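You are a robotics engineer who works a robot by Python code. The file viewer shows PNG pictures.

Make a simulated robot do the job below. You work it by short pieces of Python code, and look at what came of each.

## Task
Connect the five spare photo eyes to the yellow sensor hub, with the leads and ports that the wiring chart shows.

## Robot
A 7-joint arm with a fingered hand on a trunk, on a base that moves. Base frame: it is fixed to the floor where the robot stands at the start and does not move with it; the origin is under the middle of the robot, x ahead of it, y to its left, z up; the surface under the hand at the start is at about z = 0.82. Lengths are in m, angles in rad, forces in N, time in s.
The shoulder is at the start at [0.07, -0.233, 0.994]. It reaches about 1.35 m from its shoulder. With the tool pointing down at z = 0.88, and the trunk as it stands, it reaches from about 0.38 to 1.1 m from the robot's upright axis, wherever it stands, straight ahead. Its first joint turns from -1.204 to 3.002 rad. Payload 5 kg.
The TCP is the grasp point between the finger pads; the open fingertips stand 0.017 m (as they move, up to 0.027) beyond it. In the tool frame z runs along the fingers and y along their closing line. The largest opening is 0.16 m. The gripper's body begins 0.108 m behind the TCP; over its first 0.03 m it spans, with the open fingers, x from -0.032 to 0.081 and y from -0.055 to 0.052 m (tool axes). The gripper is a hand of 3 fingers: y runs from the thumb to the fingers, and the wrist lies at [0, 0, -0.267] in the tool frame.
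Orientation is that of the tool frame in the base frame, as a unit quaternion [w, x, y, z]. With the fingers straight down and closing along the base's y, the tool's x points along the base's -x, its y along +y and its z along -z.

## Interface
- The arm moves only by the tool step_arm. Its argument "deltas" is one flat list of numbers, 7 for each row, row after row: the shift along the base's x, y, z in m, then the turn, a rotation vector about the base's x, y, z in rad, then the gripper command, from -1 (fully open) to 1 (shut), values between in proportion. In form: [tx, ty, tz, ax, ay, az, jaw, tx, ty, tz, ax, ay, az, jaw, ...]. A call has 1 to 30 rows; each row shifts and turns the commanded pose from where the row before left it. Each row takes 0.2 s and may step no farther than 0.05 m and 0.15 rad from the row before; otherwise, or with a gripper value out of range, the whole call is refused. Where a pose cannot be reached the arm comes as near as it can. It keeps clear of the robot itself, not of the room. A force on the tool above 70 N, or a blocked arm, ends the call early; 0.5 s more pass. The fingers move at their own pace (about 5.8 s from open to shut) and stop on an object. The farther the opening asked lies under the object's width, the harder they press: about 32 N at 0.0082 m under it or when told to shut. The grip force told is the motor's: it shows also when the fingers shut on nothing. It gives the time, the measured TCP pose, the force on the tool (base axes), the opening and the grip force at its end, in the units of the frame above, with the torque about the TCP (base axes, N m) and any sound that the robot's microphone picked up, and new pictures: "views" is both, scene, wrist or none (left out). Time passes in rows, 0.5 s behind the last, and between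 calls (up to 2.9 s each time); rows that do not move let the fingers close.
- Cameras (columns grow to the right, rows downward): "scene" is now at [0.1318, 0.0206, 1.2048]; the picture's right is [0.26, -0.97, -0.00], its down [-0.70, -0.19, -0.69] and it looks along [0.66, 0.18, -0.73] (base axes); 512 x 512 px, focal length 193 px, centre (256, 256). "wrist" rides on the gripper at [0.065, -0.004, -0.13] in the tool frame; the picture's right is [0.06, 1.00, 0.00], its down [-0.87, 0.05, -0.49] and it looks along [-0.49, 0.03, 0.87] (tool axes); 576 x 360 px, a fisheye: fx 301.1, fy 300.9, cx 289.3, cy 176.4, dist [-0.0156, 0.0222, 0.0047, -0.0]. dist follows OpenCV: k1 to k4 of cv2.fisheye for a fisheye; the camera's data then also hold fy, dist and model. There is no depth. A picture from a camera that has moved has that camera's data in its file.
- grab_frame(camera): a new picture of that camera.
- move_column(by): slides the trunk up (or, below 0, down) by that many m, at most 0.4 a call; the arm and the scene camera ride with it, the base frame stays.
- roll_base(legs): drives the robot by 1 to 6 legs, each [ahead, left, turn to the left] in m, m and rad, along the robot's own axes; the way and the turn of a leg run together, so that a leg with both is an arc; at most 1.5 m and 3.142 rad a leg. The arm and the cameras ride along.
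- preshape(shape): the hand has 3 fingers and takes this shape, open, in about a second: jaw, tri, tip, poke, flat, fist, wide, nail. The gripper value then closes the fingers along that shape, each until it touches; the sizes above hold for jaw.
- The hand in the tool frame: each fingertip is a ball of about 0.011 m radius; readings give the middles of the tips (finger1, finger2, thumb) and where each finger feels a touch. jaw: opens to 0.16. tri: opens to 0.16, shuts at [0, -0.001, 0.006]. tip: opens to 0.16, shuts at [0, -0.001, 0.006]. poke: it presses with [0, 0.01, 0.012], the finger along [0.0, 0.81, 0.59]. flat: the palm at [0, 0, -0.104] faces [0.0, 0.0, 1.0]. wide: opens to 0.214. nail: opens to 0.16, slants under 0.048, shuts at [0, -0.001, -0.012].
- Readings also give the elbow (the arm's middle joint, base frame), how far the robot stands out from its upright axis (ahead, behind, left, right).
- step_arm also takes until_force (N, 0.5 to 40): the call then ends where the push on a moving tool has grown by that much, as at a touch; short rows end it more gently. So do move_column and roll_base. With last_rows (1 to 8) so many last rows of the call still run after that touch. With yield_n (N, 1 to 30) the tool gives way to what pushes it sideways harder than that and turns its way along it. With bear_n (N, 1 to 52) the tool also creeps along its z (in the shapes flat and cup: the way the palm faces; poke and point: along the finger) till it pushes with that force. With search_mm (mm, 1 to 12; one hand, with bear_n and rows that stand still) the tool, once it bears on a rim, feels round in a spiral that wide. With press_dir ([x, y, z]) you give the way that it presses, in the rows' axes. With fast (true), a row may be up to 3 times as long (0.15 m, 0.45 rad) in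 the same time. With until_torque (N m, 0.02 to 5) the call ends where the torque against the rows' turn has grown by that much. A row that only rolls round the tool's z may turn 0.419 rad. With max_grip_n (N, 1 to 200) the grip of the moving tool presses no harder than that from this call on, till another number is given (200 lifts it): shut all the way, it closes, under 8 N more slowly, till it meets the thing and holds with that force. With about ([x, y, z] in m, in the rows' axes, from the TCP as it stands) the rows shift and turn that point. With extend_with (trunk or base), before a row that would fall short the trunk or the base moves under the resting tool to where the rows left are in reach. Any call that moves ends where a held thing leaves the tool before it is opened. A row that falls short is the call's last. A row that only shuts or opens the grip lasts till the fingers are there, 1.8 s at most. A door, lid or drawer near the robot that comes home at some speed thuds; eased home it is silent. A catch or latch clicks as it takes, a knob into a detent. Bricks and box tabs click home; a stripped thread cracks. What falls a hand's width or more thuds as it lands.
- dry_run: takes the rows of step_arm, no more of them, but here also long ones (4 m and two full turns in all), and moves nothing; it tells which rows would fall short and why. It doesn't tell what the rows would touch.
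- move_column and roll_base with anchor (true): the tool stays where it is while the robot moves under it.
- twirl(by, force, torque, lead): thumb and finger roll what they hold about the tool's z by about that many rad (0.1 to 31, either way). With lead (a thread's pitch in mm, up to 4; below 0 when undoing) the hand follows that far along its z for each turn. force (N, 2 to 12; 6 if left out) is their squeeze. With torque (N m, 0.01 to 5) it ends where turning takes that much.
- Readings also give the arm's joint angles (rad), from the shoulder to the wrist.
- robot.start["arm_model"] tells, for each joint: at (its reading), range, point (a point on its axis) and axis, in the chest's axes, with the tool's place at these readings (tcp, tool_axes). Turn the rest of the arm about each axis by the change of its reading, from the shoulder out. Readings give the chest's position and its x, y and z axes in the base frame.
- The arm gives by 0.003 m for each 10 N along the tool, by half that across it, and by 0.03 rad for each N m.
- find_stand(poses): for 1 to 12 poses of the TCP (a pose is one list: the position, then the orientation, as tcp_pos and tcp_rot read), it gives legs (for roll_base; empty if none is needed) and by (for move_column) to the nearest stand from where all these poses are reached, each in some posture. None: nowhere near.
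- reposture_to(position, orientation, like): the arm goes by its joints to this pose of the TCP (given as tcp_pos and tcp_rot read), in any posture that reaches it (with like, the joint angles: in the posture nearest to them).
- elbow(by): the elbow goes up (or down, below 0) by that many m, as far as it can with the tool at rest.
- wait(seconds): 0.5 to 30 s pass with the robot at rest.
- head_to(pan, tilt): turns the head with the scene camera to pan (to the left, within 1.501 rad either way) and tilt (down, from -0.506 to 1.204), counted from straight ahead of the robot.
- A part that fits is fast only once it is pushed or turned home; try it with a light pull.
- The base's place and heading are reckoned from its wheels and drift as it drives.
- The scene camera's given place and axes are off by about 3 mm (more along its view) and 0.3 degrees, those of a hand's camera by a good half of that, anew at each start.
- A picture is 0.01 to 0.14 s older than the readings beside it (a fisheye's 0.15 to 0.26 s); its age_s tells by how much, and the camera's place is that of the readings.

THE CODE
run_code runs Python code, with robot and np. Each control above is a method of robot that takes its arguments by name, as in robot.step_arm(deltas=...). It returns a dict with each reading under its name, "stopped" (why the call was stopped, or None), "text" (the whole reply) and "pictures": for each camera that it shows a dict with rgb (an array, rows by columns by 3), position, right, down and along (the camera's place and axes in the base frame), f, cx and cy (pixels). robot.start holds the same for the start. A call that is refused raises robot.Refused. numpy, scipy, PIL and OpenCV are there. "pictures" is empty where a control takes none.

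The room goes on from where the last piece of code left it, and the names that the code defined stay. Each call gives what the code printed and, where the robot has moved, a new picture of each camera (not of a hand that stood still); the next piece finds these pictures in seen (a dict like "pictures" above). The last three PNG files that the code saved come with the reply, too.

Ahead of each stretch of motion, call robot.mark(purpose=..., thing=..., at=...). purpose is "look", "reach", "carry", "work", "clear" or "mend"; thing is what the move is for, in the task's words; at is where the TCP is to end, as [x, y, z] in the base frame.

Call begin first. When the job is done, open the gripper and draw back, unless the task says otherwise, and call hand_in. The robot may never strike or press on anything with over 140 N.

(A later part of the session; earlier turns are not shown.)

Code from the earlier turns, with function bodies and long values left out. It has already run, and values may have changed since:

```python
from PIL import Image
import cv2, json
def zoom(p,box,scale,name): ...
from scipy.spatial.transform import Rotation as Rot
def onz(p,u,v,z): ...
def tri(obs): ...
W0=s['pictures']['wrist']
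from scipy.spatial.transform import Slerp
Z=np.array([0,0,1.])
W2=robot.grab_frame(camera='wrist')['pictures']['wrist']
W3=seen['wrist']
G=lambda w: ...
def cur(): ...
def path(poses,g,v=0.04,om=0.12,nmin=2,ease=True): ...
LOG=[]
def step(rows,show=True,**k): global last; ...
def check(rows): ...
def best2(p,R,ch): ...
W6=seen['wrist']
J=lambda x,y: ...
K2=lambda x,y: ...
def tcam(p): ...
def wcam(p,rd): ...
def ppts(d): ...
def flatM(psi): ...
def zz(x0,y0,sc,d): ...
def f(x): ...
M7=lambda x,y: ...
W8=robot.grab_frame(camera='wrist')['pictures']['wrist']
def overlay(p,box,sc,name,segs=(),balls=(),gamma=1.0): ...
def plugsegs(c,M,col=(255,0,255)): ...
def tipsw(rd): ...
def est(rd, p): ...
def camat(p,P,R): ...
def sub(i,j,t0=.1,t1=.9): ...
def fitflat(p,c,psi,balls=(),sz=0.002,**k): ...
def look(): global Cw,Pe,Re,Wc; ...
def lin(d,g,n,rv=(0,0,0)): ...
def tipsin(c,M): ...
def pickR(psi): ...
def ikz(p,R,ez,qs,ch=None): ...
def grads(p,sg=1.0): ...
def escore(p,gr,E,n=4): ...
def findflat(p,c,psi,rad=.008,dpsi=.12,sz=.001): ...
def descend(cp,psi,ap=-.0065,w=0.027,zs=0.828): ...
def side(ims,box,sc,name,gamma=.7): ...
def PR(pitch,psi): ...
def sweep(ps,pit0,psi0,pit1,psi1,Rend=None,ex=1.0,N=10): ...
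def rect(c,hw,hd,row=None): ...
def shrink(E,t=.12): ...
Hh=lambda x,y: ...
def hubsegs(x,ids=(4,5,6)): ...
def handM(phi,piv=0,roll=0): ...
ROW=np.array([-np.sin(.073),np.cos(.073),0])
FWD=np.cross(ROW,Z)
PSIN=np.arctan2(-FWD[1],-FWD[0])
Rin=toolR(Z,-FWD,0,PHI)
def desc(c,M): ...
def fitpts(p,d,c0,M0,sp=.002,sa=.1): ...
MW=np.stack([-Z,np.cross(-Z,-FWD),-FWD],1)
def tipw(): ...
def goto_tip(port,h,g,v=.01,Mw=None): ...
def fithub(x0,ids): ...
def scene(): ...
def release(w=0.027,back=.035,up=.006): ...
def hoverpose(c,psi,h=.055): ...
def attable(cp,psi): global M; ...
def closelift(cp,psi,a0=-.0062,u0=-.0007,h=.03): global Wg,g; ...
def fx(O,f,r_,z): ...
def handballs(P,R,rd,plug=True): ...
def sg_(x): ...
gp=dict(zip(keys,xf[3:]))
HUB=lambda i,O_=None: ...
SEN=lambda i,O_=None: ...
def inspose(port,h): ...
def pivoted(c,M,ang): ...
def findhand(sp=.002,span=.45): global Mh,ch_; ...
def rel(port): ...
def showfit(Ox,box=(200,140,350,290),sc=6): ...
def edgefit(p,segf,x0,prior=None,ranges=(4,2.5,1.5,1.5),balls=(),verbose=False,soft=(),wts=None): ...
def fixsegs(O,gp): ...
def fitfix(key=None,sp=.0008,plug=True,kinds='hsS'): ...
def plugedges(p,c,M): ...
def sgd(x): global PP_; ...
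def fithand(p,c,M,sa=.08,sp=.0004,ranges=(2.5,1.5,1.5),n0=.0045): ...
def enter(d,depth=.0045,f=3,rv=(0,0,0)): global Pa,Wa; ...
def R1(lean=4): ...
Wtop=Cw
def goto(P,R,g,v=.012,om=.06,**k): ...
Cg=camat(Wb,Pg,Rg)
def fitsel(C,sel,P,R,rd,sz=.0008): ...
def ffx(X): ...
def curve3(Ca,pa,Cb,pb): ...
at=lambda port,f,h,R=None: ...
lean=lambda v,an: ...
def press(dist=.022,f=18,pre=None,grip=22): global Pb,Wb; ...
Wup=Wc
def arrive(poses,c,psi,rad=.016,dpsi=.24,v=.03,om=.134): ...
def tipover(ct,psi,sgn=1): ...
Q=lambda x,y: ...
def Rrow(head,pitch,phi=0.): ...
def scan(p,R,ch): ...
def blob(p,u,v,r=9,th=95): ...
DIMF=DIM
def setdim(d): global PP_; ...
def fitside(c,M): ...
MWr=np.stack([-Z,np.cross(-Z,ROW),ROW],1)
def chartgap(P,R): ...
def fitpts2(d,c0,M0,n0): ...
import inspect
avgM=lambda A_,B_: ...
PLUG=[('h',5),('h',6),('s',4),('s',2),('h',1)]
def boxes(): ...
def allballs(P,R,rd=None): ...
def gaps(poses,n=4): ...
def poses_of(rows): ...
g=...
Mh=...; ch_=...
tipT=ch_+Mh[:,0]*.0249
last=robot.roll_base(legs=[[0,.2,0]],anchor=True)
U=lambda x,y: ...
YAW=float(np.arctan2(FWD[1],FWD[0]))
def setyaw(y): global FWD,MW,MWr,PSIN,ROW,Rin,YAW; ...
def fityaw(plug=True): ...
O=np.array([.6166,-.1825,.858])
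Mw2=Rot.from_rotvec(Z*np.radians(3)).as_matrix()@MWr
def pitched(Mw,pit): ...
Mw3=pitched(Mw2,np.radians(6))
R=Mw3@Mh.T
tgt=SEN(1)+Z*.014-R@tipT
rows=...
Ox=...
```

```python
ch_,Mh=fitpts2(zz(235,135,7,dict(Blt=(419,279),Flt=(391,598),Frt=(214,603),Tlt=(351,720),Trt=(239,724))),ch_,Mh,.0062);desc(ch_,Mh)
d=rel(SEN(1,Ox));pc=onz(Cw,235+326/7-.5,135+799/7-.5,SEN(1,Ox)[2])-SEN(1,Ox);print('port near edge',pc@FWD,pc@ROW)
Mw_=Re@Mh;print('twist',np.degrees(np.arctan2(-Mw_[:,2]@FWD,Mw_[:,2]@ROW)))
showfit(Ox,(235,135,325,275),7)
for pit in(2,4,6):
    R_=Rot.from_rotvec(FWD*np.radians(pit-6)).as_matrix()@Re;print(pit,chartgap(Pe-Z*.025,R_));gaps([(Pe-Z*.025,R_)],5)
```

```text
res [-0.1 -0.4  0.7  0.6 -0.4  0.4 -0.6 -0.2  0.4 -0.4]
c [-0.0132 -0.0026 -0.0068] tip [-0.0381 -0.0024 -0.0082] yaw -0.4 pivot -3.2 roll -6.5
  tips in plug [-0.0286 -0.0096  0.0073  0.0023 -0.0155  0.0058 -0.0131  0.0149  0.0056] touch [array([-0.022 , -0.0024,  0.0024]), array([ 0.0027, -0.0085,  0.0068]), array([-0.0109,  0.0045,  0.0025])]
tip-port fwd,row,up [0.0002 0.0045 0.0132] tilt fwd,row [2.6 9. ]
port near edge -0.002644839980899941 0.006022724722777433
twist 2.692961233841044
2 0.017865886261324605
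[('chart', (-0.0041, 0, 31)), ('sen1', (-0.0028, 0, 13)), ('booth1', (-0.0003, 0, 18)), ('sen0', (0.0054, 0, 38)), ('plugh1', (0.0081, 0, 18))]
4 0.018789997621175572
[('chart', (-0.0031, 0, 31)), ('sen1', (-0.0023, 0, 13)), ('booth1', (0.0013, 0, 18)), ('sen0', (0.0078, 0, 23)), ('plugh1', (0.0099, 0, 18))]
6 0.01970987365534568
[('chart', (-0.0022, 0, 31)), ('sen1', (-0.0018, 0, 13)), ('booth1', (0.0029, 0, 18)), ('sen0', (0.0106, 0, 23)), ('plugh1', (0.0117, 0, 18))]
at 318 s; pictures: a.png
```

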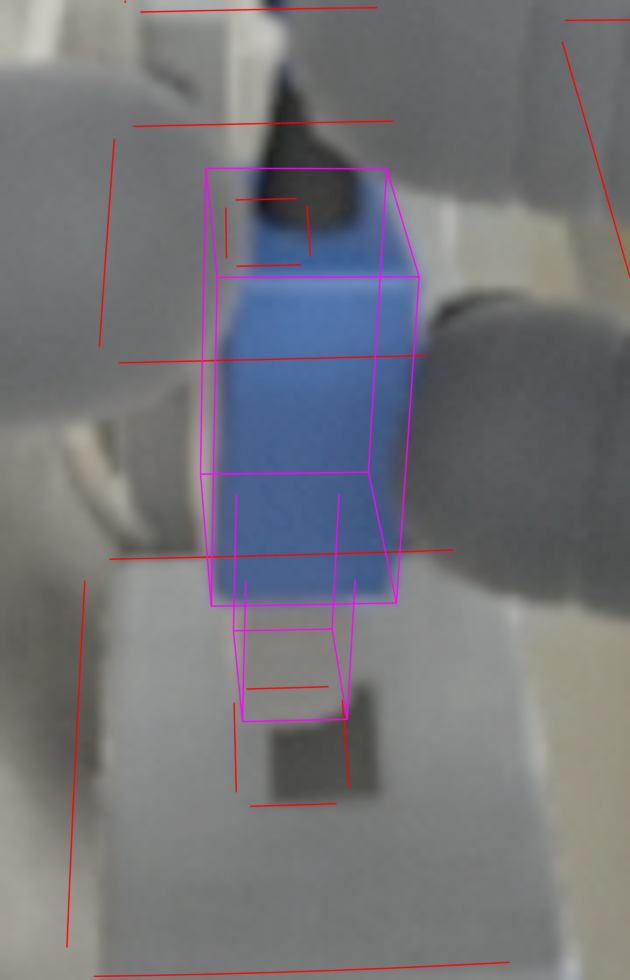

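```python
Ox=Ox+FWD*(pc@FWD)+ROW*(pc@ROW-.0063);O=np.r_[Ox[:2],.8585];d=rel(SEN(1))
rv=ROW*.04+FWD*np.radians(-2);Rn=Rot.from_rotvec(rv).as_matrix()@Re;tipT=ch_+Mh[:,0]*.0249
robot.mark(purpose='work',thing='blue plug into the BELT photo eye',at=list(SEN(1)-Z*.012-Rn@tipT))
goto(SEN(1)+Z*.005-Rn@tipT,Rn,g,v=.006,om=.04)
Ox=fitfix(('s',1),sp=.001);d=rel(SEN(1,Ox));showfit(Ox,(235,135,325,275),7);print(last.get('touch'))
zoom(np.uint8((Wc['rgb']/255.)**.7*255),(235,135,325,275),7,'b.png')
```

```text
tip-port fwd,row,up [0.0028 0.0048 0.0139] tilt fwd,row [2.6 9. ]
None [-0.6, -0.5, -1.1] [ 0.6695 -0.0508  0.9439]
n 59 rms 0.41
O [ 0.615  -0.1829  0.8596]
tip-port fwd,row,up [-0.0007 -0.0001  0.0037] tilt fwd,row [0.1 7.1]
[[0.0089, -0.0007, -0.0082], [-0.0151, 0.0058, -0.0128], [-0.0012, -0.0076, -0.0104]]
at 319 s; pictures: scene, wrist, a.png, b.png
```

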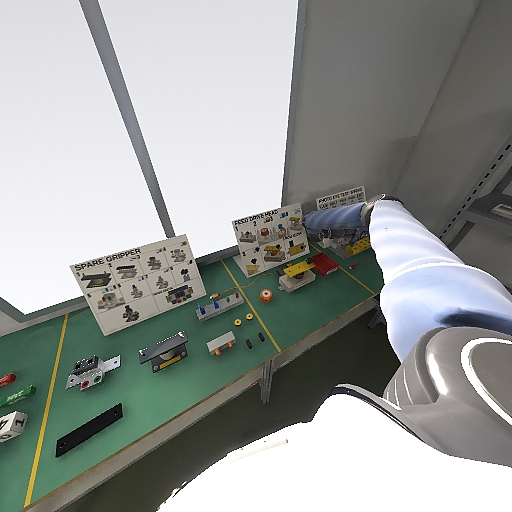

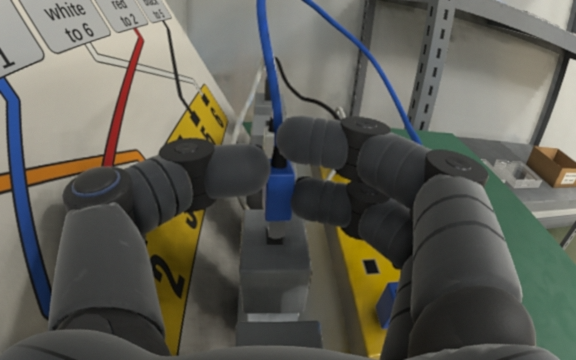

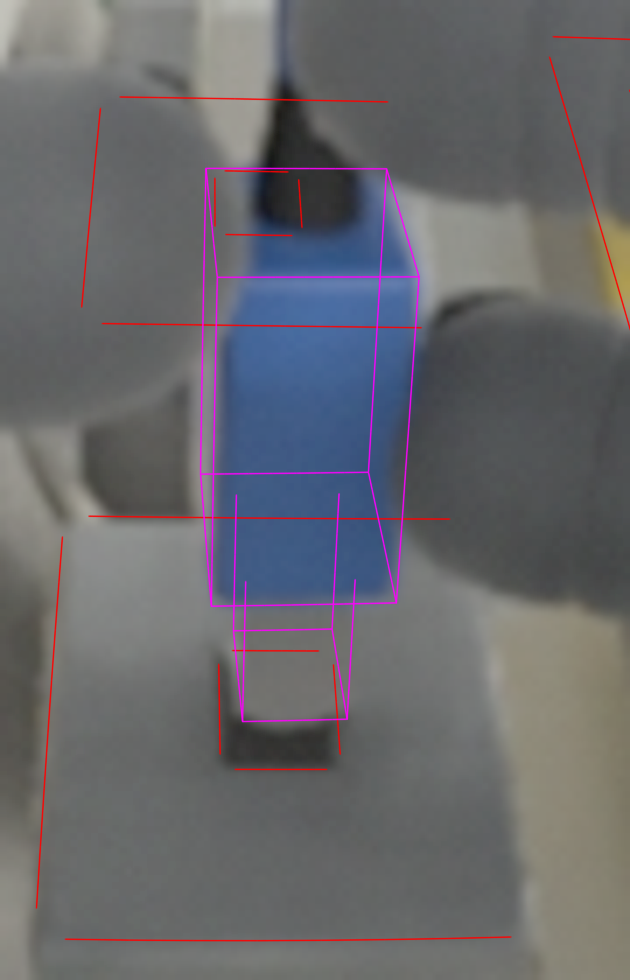

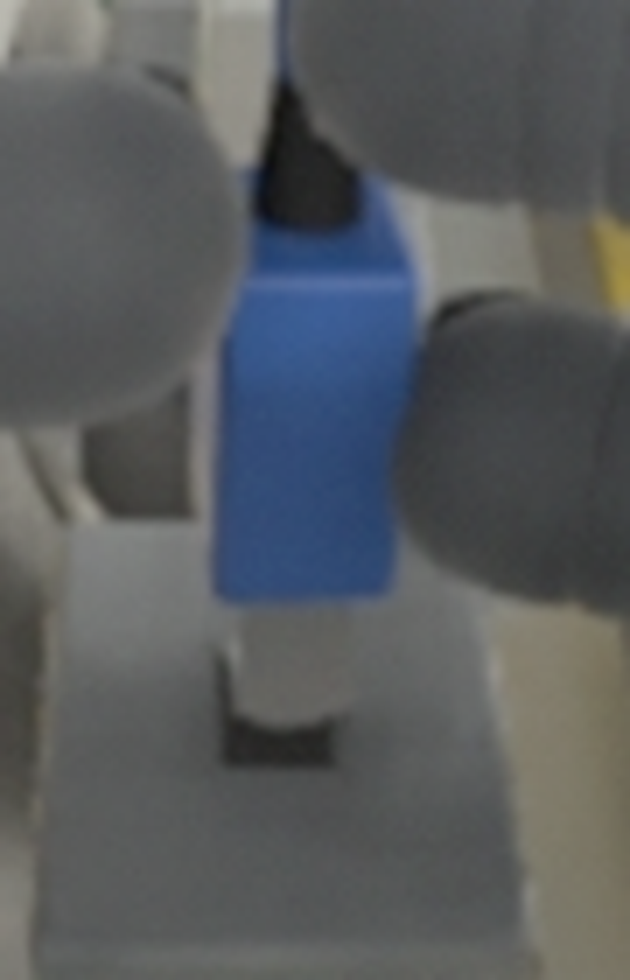

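```python
d=np.array([-.001,-.0002,.004]);enter(d,depth=.005,f=3.5);print(last.get('touch'))
```

```text
stopped in row 11: the force on the tool changed by as much as was asked; the commanded pose now lies on the row's line, as far along as the tool got [-1.4, 0.9, 2.3] 0.0043 moved [ 0.0009  0.0002 -0.0064] [ 0.6703 -0.0506  0.9376]
[[0.009, 0.0003, -0.0072], [-0.0142, 0.006, -0.0124], [-0.0006, -0.0074, -0.0118]]
at 322 s; pictures: scene, wrist, b.png
```

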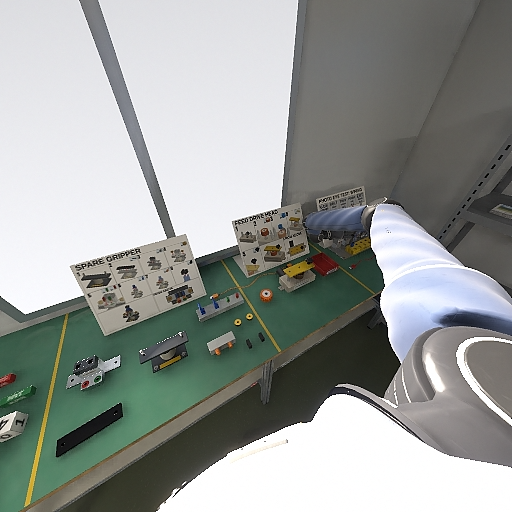

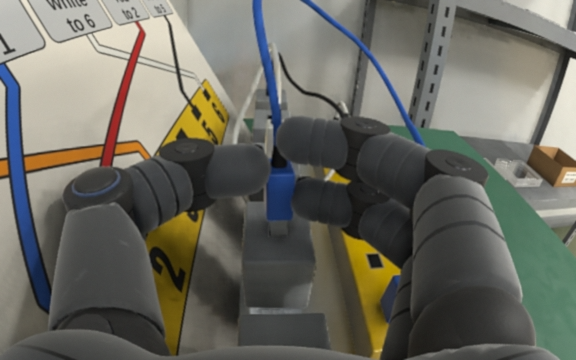

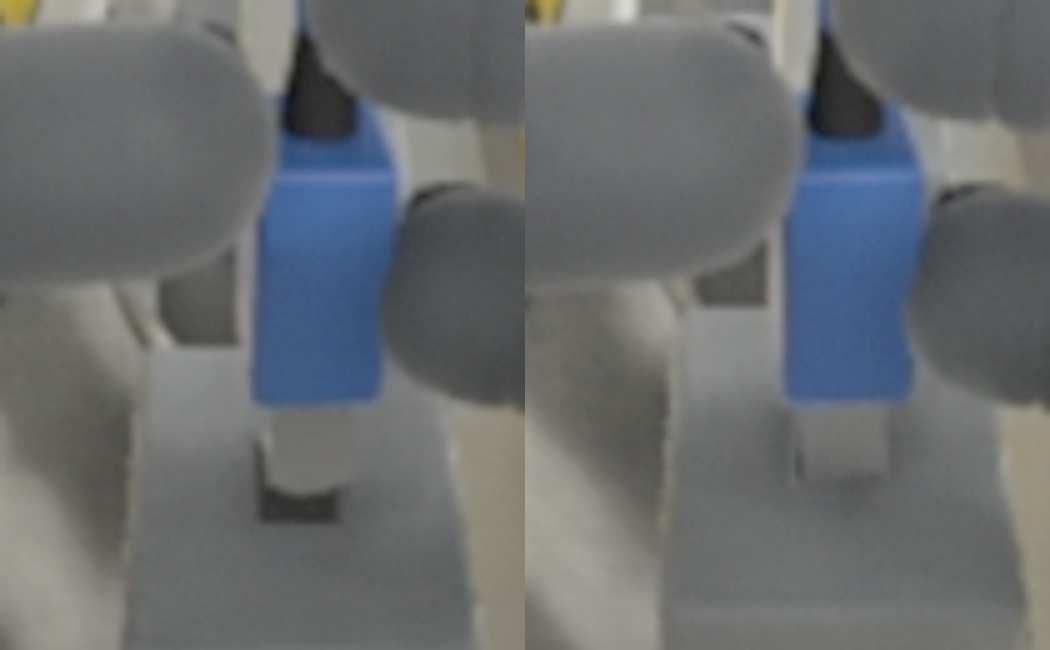

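```python
step(lin(ROW*.003-Z*.0015-FWD*.0003,g,3),show=False);look();print(last['wrist_force'],Pe)
ok=press(dist=.021,f=18,grip=22);print(ok)
```

```text
[0.1, -0.7, 5.6] [ 0.6707 -0.0486  0.9374]
heard snap stopped in row 15: the force on the tool changed by as much as was asked; the commanded pose now lies on the row's line, as far along as the tool got [-2.3, 1.6, 3.9] 0.0019 22.2 moved [ 0.0002  0.     -0.0093] [ 0.6709 -0.0486  0.9282] [[0.0094, 0.0013, -0.0078], [-0.0152, 0.0061, -0.0117], [-0.0011, -0.0087, -0.0103]]
pull: stopped in row 5: the force on the tool changed by as much as was asked; the commanded pose now lies on the row's line, as far along as the tool got None [-0.0002  0.0005 -0.0001] [-2.5, -0.9, -4.0]
True
at 328 s; pictures: scene, wrist, b.png
```

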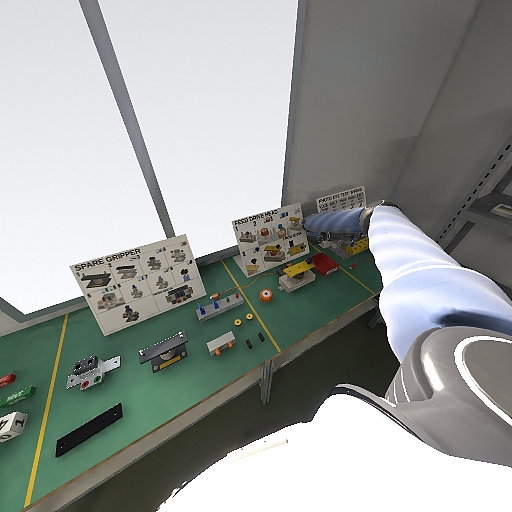

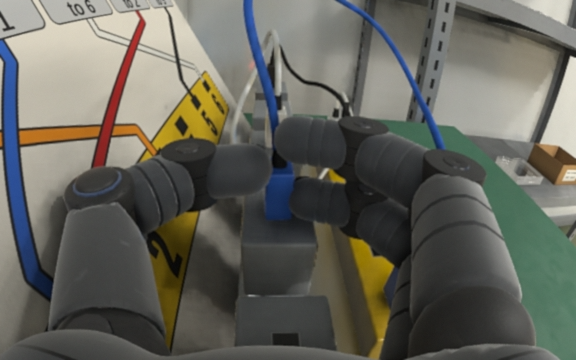

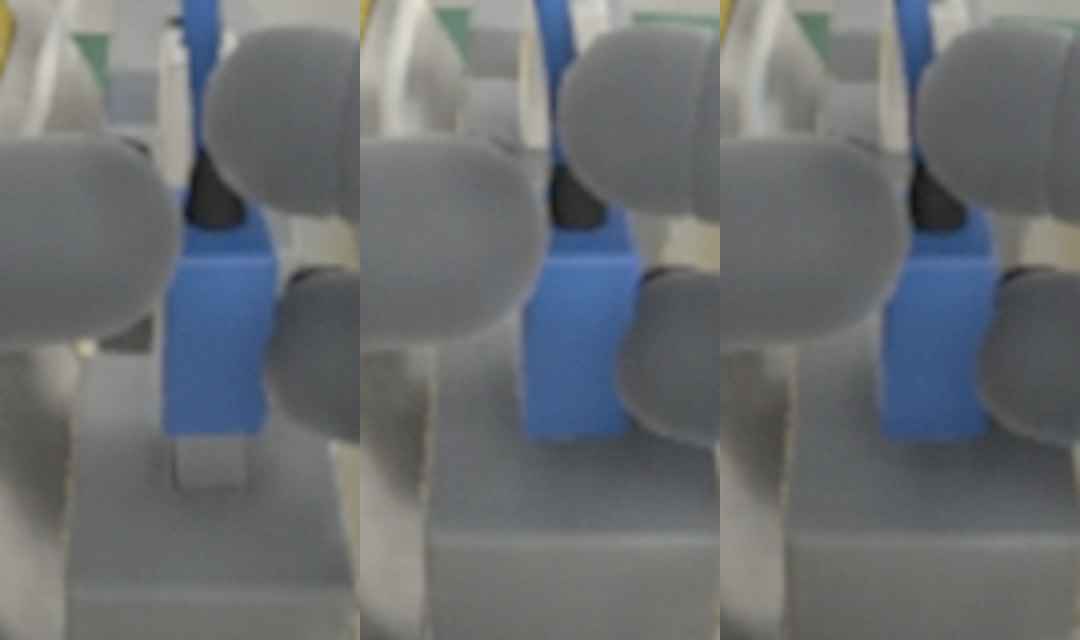

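```python
setdim(DIMF);PLUG.append(('s',1));Cb0=Cw
robot.mark(purpose='clear',thing='blue plug in the BELT photo eye',at=list(Pe+ROW*.10+Z*.06))
gw=G(.018)
rows=lin(Z*.003,G(.014),2)+lin(Z*.008+ROW*.012,gw,2)+lin(Z*.05+ROW*.09-FWD*.01,gw,5)
if check(rows):
    step(rows,show=False);look();Cb1=Cw;print(last['stopped'],last['wrist_force'],Pe,last['joint angles'])
    zoom(Wc,(0,0,576,360),2,'a.png')
    S=scene();zoom(S,(290,180,400,290),8,'b.png')
```

```text
None [1.0, -0.1, -0.9] [0.6524 0.0521 0.9893] [0.707, 0.974, -0.677, 1.326, -1.204, -1.99, -1.897]
at 330 s; pictures: scene, wrist, a.png, b.png
```

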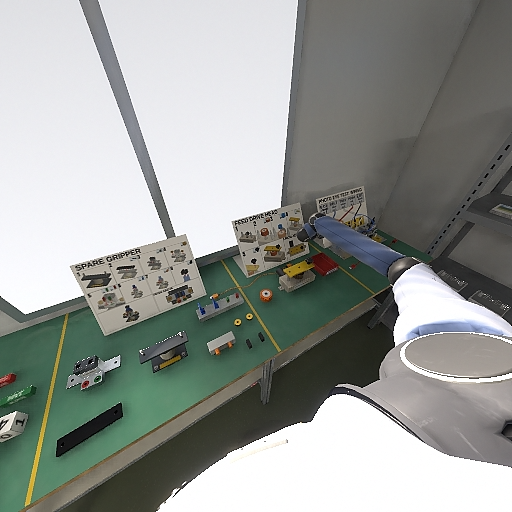

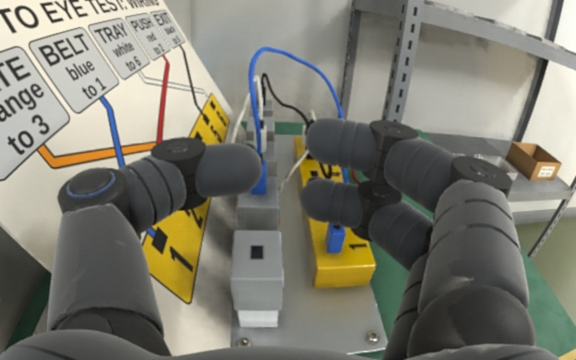

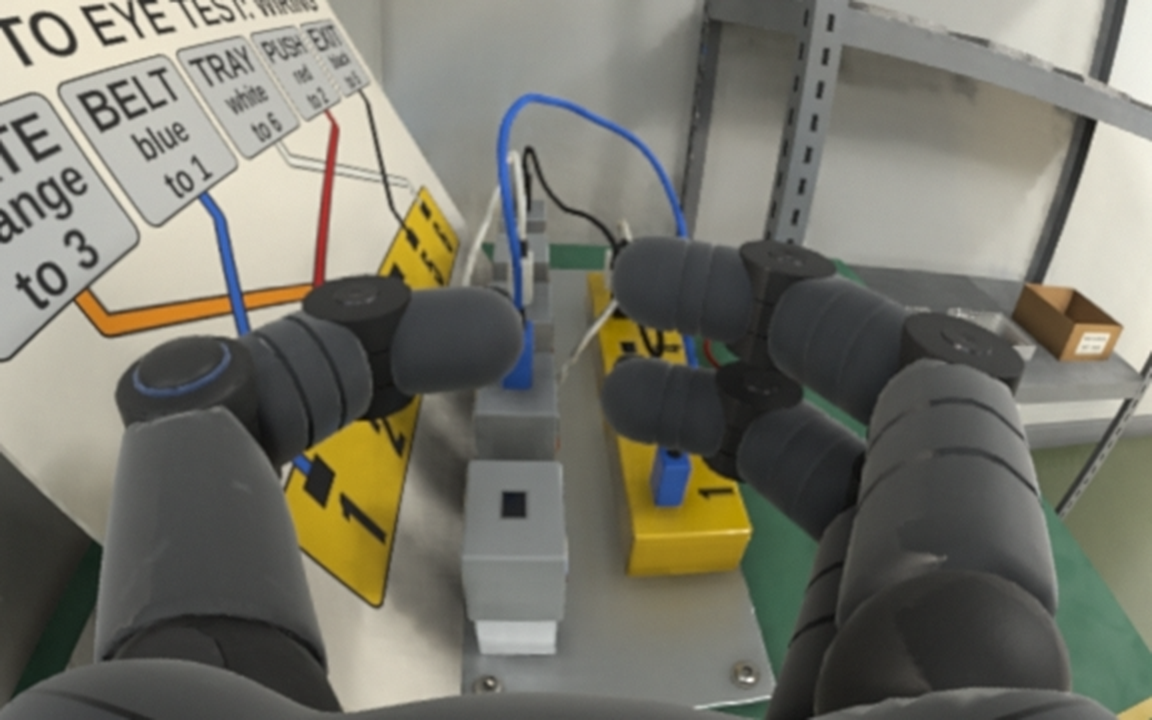

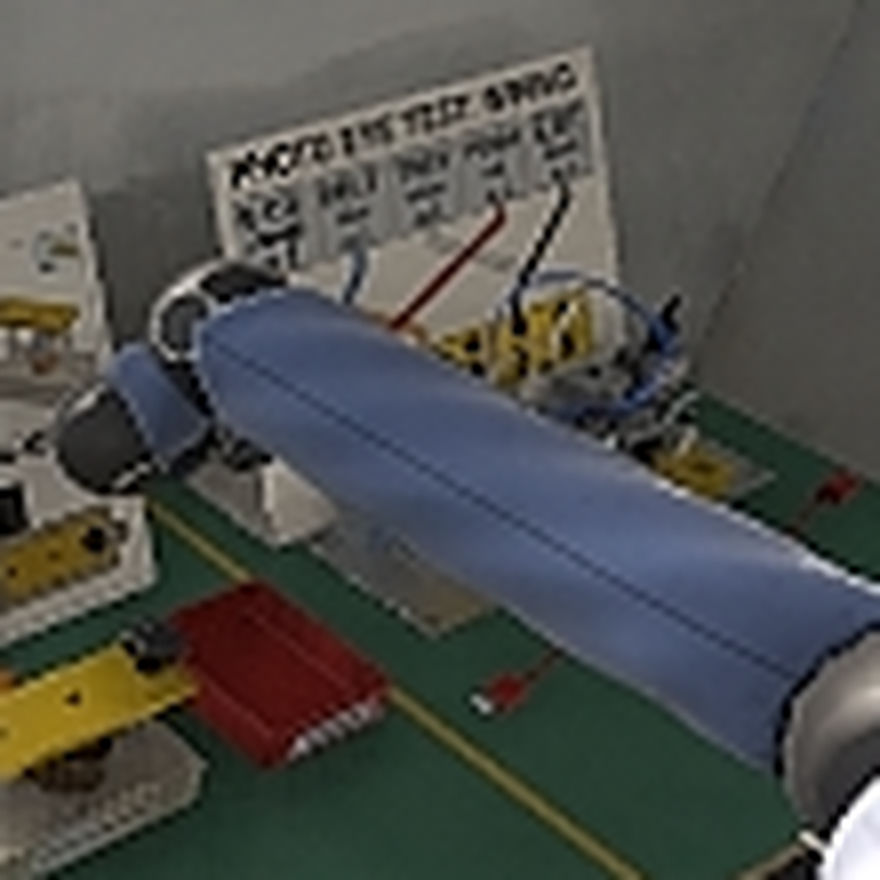

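```python
Sb=S
print(last['elbow'])
pa=[(290+x/8-.5,180+y/8-.5) for x,y in[(520,290),(560,276),(610,289),(645,315),(670,345),(664,378),(625,403),(580,413),(545,414)]]
pb=[(x/2-.5,y/2-.5) for x,y in[(520,300),(505,190),(503,140),(515,108),(532,97),(565,104),(630,135),(660,175),(682,230),(692,350)]]
print(curve3(Sb,pa,Cb1,pb))
pics=[k for k,v in globals().items() if isinstance(v,dict) and 'rgb' in v and v['rgb'].shape[1]==576];print(pics)
th=[]
for k in pics:
    im=cv2.resize(globals()[k]['rgb'],(230,144));cv2.putText(im,k,(3,14),0,.5,(255,0,0),2);th.append(im)
while len(th)%7:th.append(np.zeros_like(th[0]))
Image.fromarray(np.vstack([np.hstack(th[i:i+7]) for i in range(0,len(th),7)])).save('a.png')
```

```text
[0.1928, 0.2511, 1.1102]
[[ 0.0562  0.146   0.1683  0.    ]
 [ 0.076   0.0683  0.149   0.    ]
 [ 0.0437  0.0551  0.1498  0.0001]
 [ 0.0184  0.043   0.1372  0.0001]
 [-0.0004  0.029   0.1178  0.    ]
 [-0.0118  0.0407  0.0994  0.0001]
 [-0.0117  0.0794  0.0899  0.0005]
 [ 0.0716 -0.0281 -0.0009  0.0004]
 [ 0.0033  0.15    0.0955  0.0001]]
['p', 'W0', 'W2', 'W3', 'W4', 'T4', 'W5', 'W6', 'W7', 'W8', 'C8', 'C7', 'Wc', 'Cw', 'T_', 'Wg', 'Wl', 'W9', 'C9', 'Wa', 'Wb', 'Whome', 'Wrel', 'Wk', 'Wm', 'Cm', 'Wst', 'Wtop', 'Cl', 'Cg', 'C_', 'Wup', 'Wov', 'Cb0', 'Cb1']
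at 330 s; pictures: a.png
```

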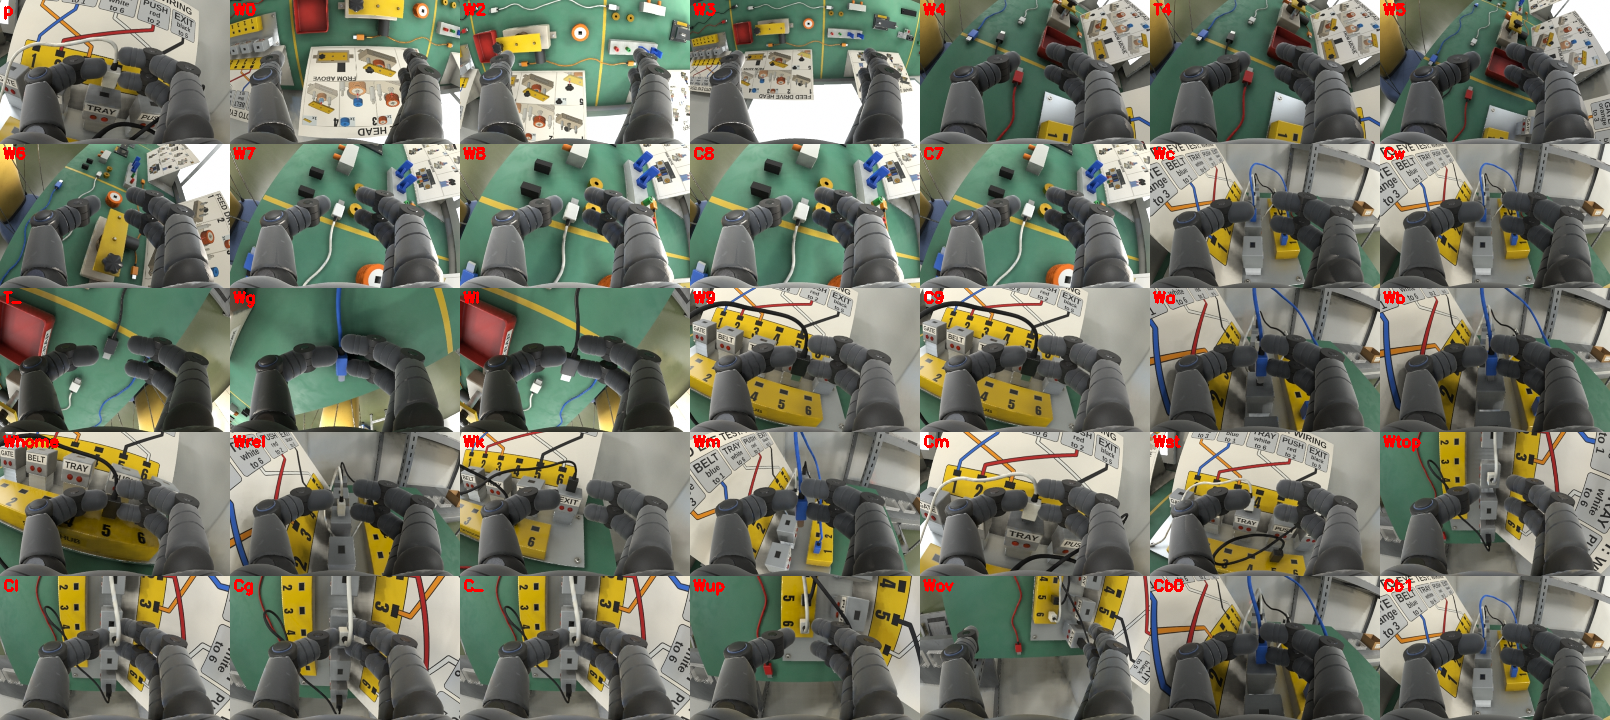

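```python
Image.fromarray(np.vstack([cv2.resize(W2['rgb'],None,fx=2.4,fy=2.4,interpolation=cv2.INTER_CUBIC)[:500],cv2.resize(W0['rgb'],None,fx=2.4,fy=2.4,interpolation=cv2.INTER_CUBIC)[:400],cv2.resize(W3['rgb'],None,fx=2.4,fy=2.4,interpolation=cv2.INTER_CUBIC)[:400]])).save('a.png')
zoom(W6,(100,0,480,360),3,'b.png')
zoom(Cg,(0,0,576,360),2,'c.png')
```

```text
at 330 s; pictures: a.png, b.png, c.png
```

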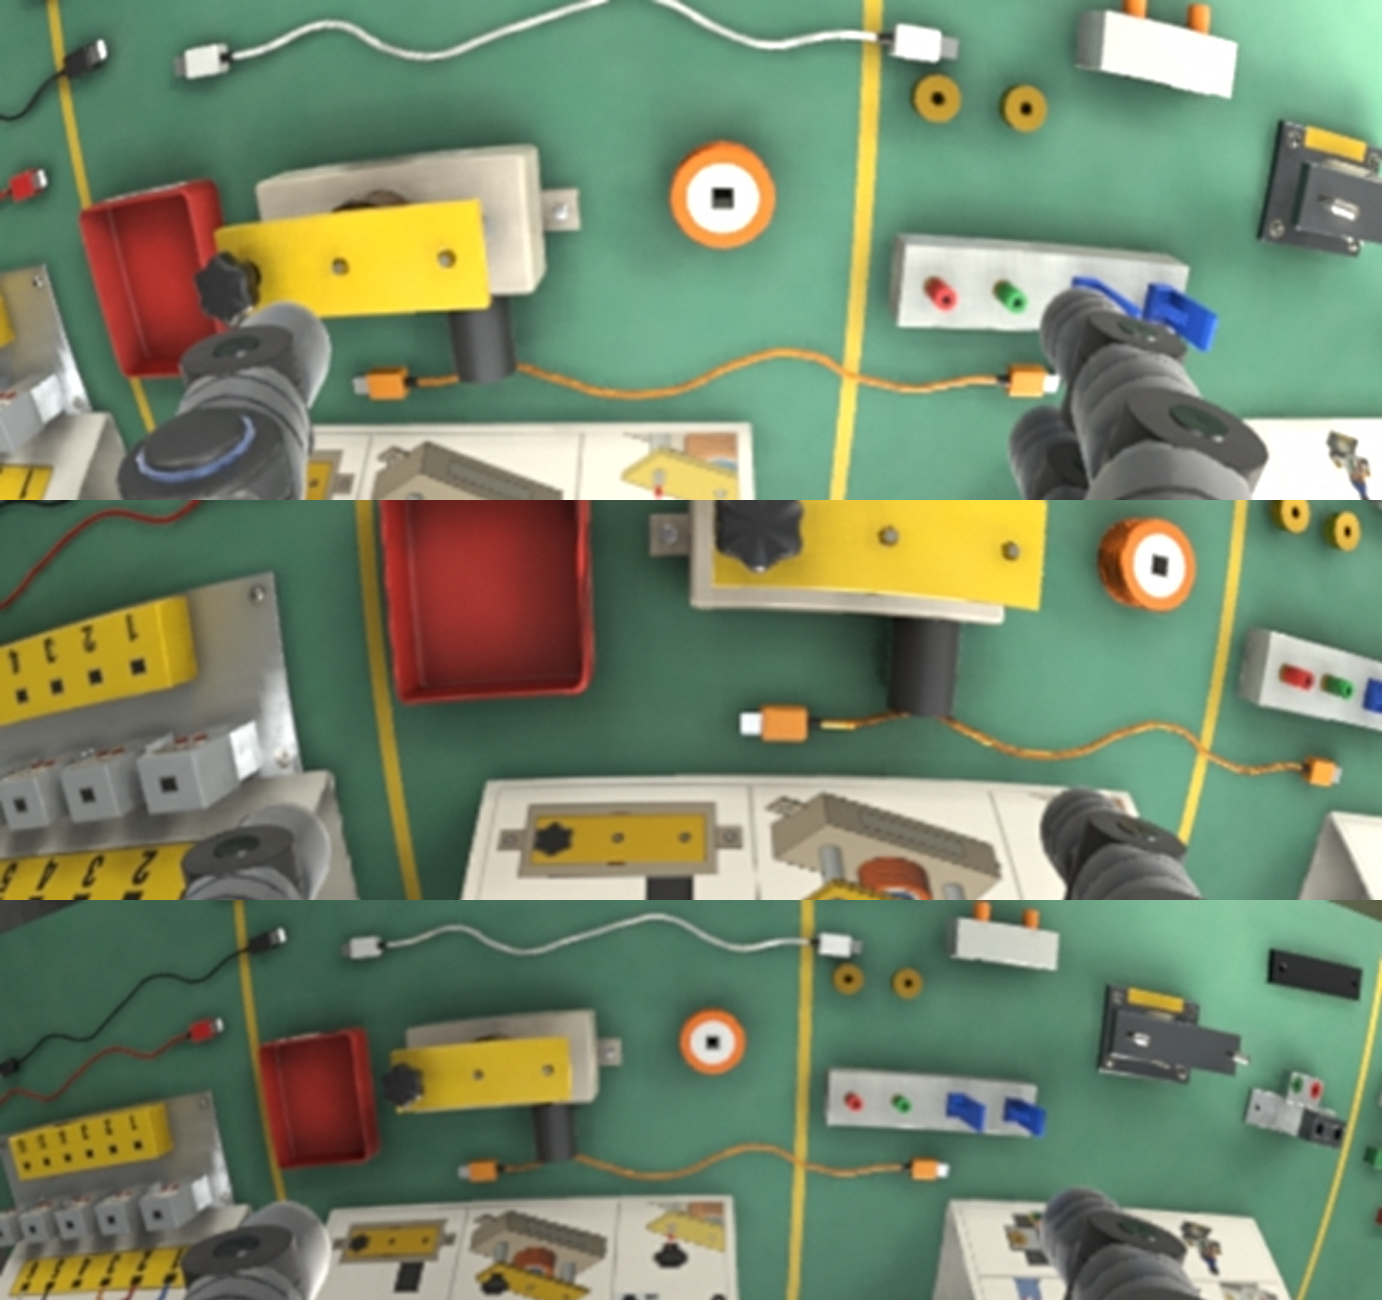

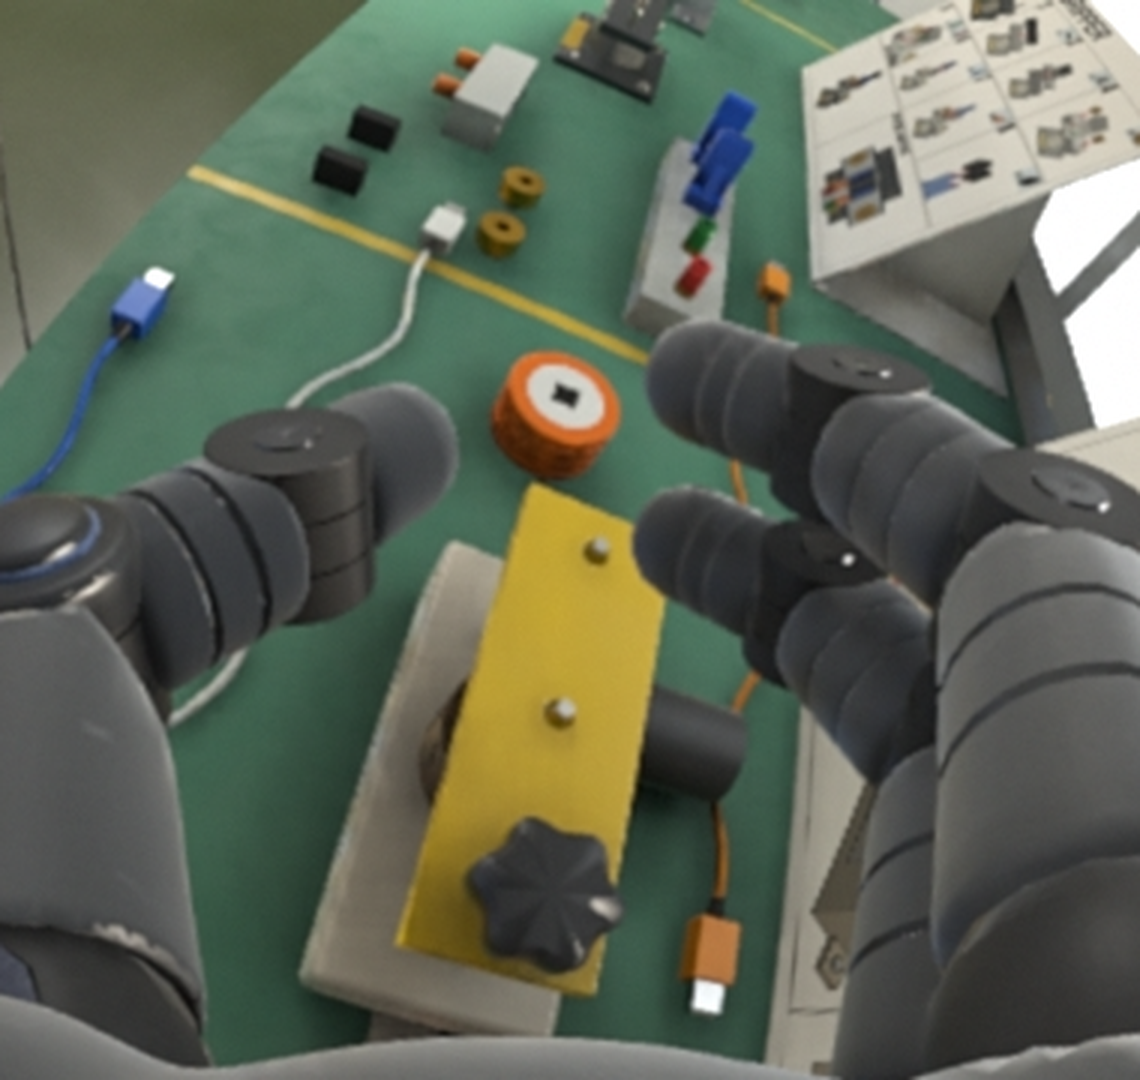

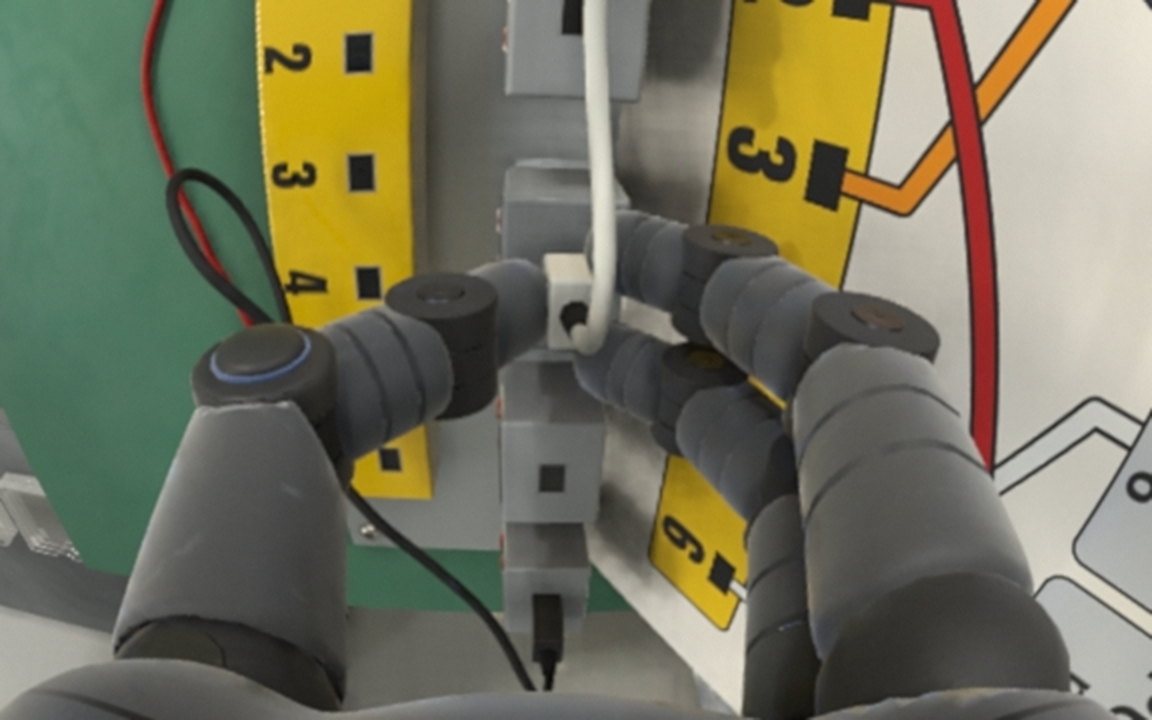

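```python
u2=lambda x,y:(x/2.4-.5,y/2.4-.5);u0=lambda x,y:(x/2.4-.5,(y-500)/2.4-.5);u3=lambda x,y:(x/2.4-.5,(y-900)/2.4-.5);u6=lambda x,y:(100+x/3-.5,y/3-.5)
for nm,P_ in (('W0',W0),('W2',W2),('W3',W3),('W6',W6)):print(nm,P_['position'])
zb=.8205
print('plugR',onz(W0,*u0(785,723),zb+.012),onz(W2,*u2(388,383),zb+.012),onz(W3,*u3(483,1171),zb+.012),onz(W6,*u6(711,947),zb+.012))
print('plugL',onz(W0,*u0(1323,771),zb+.01),onz(W2,*u2(1027,381),zb+.012),onz(W3,*u3(925,1168),zb+.012),onz(W6,*u6(773,282),zb+.01))
print('chartfoot W0',[onz(W0,*u0(*q),zb) for q in((484,781),(785,775),(1130,792))])
print('chartfoot W2',[onz(W2,*u2(*q),zb) for q in((390,426),(752,423))])
print('chartfoot W3',[onz(W3,*u3(*q),zb) for q in((330,1207),(483,1200),(734,1196))])
print('chartfoot W6',[onz(W6,*u6(*q),zb) for q in((797,720),(775,950))])
print('chart2 foot',onz(W3,*u3(950,1202),zb),onz(W3,*u3(1245,1216),zb),onz(W0,*u0(1332,814),zb),onz(W6,*u6(812,285),zb))
print('yellow BR',tri([(W0,*u0(714,585)),(W3,*u3(398,1113)),(W6,*u6(596,993))]))
print('yellow BL',tri([(W0,*u0(1038,608)),(W2,*u2(490,307)),(W3,*u3(572,1102))]))
print('knob',tri([(W0,*u0(760,530)),(W2,*u2(222,289)),(W3,*u3(401,1083)),(W6,*u6(545,895))]))
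print('base BL top',tri([(W0,*u0(1002,622)),(W2,*u2(533,293)),(W3,*u3(593,1099))]))
print('motor end',tri([(W0,*u0(922,715)),(W2,*u2(484,381)),(W3,*u3(555,1160)),(W6,*u6(745,750))]))
print('bar BR',tri([(W2,*u2(899,326)),(W3,*u3(830,1124)),(W0,*u0(1255,700))]),'bar BL',tri([(W3,*u3(1032,1135)),(W2,*u2(1180,338))]))
print('blue post',tri([(W3,*u3(980,1118)),(W2,*u2(1135,322))]),tri([(W3,*u3(1043,1122)),(W2,*u2(1212,333))]))
print('green post',tri([(W3,*u3(906,1107)),(W2,*u2(1018,302)),(W0,*u0(1348,689))]))
print('cable',[onz(W2,*u2(*q),zb+.002)[:2] for q in((440,380),(520,368),(570,386),(630,397),(690,385),(740,363),(785,352),(825,362),(860,381),(910,389),(985,381))])
print('wheel',tri([(W2,*u2(723,198)),(W3,*u3(713,1042)),(W0,*u0(1160,566))]))
```

```text
W0 [0.5487 0.3211 1.2366]
W2 [0.4307 0.5721 1.237 ]
W3 [0.4296 0.5719 1.4856]
W6 [0.4699 0.2957 1.1411]
plugR [0.6413 0.3786 0.8325] [0.6386 0.3802 0.8325] [0.6401 0.3798 0.8325] [0.6334 0.388  0.8325]
plugL [0.6129 0.8074 0.8305] [0.61   0.805  0.8325] [0.6087 0.8063 0.8325] [0.6032 0.8128 0.8305]
chartfoot W0 [array([0.6894, 0.1993, 0.8205]), array([0.6764, 0.3837, 0.8205]), array([0.6606, 0.627 , 0.8205])]
chartfoot W2 [array([0.6788, 0.371 , 0.8205]), array([0.6605, 0.6234, 0.8205])]
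chartfoot W3 [array([0.6853, 0.1987, 0.8205]), array([0.6746, 0.3748, 0.8205]), array([0.6582, 0.6241, 0.8205])]
chartfoot W6 [array([0.6618, 0.5092, 0.8205]), array([0.6699, 0.3987, 0.8205])]
chart2 foot [0.6447 0.8443 0.8205] [0.6109 1.2481 0.8205] [0.6474 0.8494 0.8205] [0.6383 0.8536 0.8205]
yellow BR (array([0.5591, 0.3341, 0.9246]), [0.0047, 0.0012, 0.0057])
yellow BL (array([0.5517, 0.4803, 0.9165]), [0.0001, 0.0005, 0.0006])
knob (array([0.5317, 0.3481, 0.9481]), [0.006, 0.0007, 0.0017, 0.0054])
base BL top (array([0.5633, 0.4893, 0.8572]), [0.0007, 0.0013, 0.002])
motor end (array([0.6202, 0.456 , 0.8578]), [0.0061, 0.001, 0.0007, 0.0057])
bar BR (array([0.5756, 0.7046, 0.8383]), [0.0021, 0.0015, 0.0009]) bar BL (array([0.5551, 0.8986, 0.8619]), [0.0006, 0.0006])
blue post (array([0.5366, 0.8228, 0.9059]), [0.0013, 0.0013]) (array([0.533 , 0.8823, 0.9084]), [0.0011, 0.0011])
green post (array([0.5456, 0.7669, 0.8652]), [0.0008, 0.0003, 0.0007])
cable [array([0.6397, 0.4145]), array([0.6283, 0.4707]), array([0.6395, 0.5035]), array([0.6452, 0.5426]), array([0.6342, 0.5808]), array([0.6167, 0.6114]), array([0.6072, 0.639 ]), array([0.6122, 0.6654]), array([0.6239, 0.6905]), array([0.6271, 0.7258]), array([0.617 , 0.7786])]
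wheel (array([0.5075, 0.592 , 0.8482]), [0.0007, 0.0014, 0.0016])
at 330 s; pictures: none, as the robot has not moved
```

```python
Image.fromarray(np.vstack([cv2.resize(p_['rgb'][80:260],None,fx=2.6,fy=2.6,interpolation=cv2.INTER_CUBIC) for p_ in (Wtop,Wup,W8)])).save('a.png')
for i,r_ in enumerate(LOG):
    if r_.get('shape')!='nail':print(i,r_['t'],r_.get('shape'),r_['width'],r_['fingertips'],r_.get('touch'),r_['tcp_pos'])
zoom(W3,(100,60,350,260),5,'b.png')
```

```text
0 15.3 tip 0.0291 [[0.0155, 0.0252, 0.007], [-0.0151, 0.0262, 0.0063], [-0.0005, -0.0265, 0.004]] None [0.4888, 0.0351, 0.9319]
1 26.2 tip 0.0291 [[0.0155, 0.0252, 0.007], [-0.0151, 0.0262, 0.0063], [-0.0005, -0.0265, 0.004]] None [0.4014, 0.6674, 0.9025]
2 27.5 tip 0.026 [[0.0148, 0.0236, 0.0065], [-0.0154, 0.023, 0.0061], [-0.0002, -0.0239, 0.0049]] None [0.4023, 0.6925, 0.8624]
3 30.1 tip 0.0251 [[0.0148, 0.0236, 0.0065], [-0.0154, 0.023, 0.0061], [-0.0002, -0.0239, 0.0049]] [None, None, [-0.0074, -0.0271, 0.0187]] [0.4051, 0.693, 0.8435]
4 32.4 tip 0.0075 [[0.015, 0.0057, 0.0031], [-0.015, 0.0157, 0.0056], [-0.0003, -0.008, 0.0011]] [None, [-0.0132, 0.008, 0.0073], [-0.0073, -0.0083, 0.0118]] [0.4065, 0.6937, 0.8464]
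5 34.7 tip 0.031 [[0.0147, 0.0238, 0.0061], [-0.0155, 0.0265, 0.0064], [-0.0001, -0.0274, 0.0049]] None [0.4061, 0.6648, 0.933]
45 151.8 tip 0.0298 [[0.0151, 0.0246, 0.0061], [-0.0152, 0.0247, 0.0067], [-0.0008, -0.0269, 0.0052]] None [0.6684, -0.1169, 0.9817]
46 153.5 tip 0.0215 [[0.0149, 0.0218, 0.0055], [-0.0146, 0.0203, 0.0059], [-0.0001, -0.0224, 0.0048]] None [0.6723, -0.1158, 0.9322]
47 155.8 tip 0.0081 [[0.0155, 0.0139, 0.0063], [-0.0147, 0.0128, 0.0055], [0.0, -0.0142, 0.0041]] [[0.0102, 0.0079, 0.0044], [-0.0091, 0.0086, 0.0062], [-0.0004, -0.0052, 0.0056]] [0.6731, -0.1163, 0.9304]
48 158.5 tip 0.008 [[0.0155, 0.0139, 0.0063], [-0.0147, 0.0128, 0.0055], [0.0, -0.0142, 0.0041]] [[0.0105, 0.008, 0.0055], [-0.0082, 0.0083, 0.0057], [-0.0003, -0.0055, 0.0052]] [0.6729, -0.1142, 0.9633]
49 165.1 tip 0.0071 [[0.0155, 0.0139, 0.0063], [-0.0147, 0.0128, 0.0055], [0.0, -0.0142, 0.0041]] [[0.0098, 0.0082, 0.0047], [-0.0082, 0.0084, 0.0061], [-0.0004, -0.0045, 0.0052]] [0.5801, -0.239, 0.9236]
50 165.9 tip 0.0071 [[0.0155, 0.0139, 0.0063], [-0.0147, 0.0128, 0.0055], [0.0, -0.0142, 0.0041]] [[0.0099, 0.0082, 0.0042], [-0.008, 0.0077, 0.0064], [-0.0003, -0.0046, 0.0052]] [0.5899, -0.23, 0.9174]
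51 167.3 tip 0.0072 [[0.0155, 0.0139, 0.0063], [-0.0147, 0.0128, 0.0055], [0.0, -0.0142, 0.0041]] [[0.0102, 0.0082, 0.0054], [-0.008, 0.0083, 0.0061], [-0.0008, -0.0049, 0.005]] [0.6135, -0.2275, 0.9052]
52 170.6 tip 0.0074 [[0.0155, 0.0139, 0.0063], [-0.0154, 0.0119, 0.0058], [0.0, -0.0142, 0.0041]] [[0.0095, 0.0082, 0.0053], [-0.0081, 0.0074, 0.0057], [0.0004, -0.0053, 0.0044]] [0.6135, -0.2284, 0.8899]
53 173.7 tip 0.0077 [[0.0155, 0.0139, 0.0063], [-0.0152, 0.0121, 0.0047], [0.0, -0.0142, 0.0041]] [[0.0096, 0.0089, 0.0054], [-0.0084, 0.0095, 0.0065], [-0.0009, -0.0053, 0.0047]] [0.611, -0.2273, 0.8841]
54 176.5 tip 0.0068 [[0.0148, 0.0144, 0.0051], [-0.0153, 0.008, 0.0052], [0.0007, -0.0121, 0.0037]] [[0.0106, 0.0086, 0.004], [-0.0084, 0.0075, 0.0049], [0.0005, -0.0031, 0.0046]] [0.6114, -0.2289, 0.8792]
55 177.5 tip 0.0068 [[0.0148, 0.0144, 0.0051], [-0.0143, 0.0085, 0.004], [-0.0002, -0.0124, 0.0035]] [[0.0106, 0.0086, 0.0048], [-0.0085, 0.0079, 0.005], [-0.0002, -0.0041, 0.004]] [0.611, -0.2285, 0.8794]
56 179.2 tip 0.0183 [[0.0149, 0.0197, 0.0053], [-0.0152, 0.0196, 0.0064], [0.0001, -0.0207, 0.0048]] None [0.6089, -0.2306, 0.9153]
57 181.0 tip 0.0492 [[0.0154, 0.0358, 0.0078], [-0.0149, 0.0346, 0.007], [0.0002, -0.0369, 0.0043]] None [0.5489, -0.211, 0.9969]
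at 330 s; pictures: a.png, b.png
```

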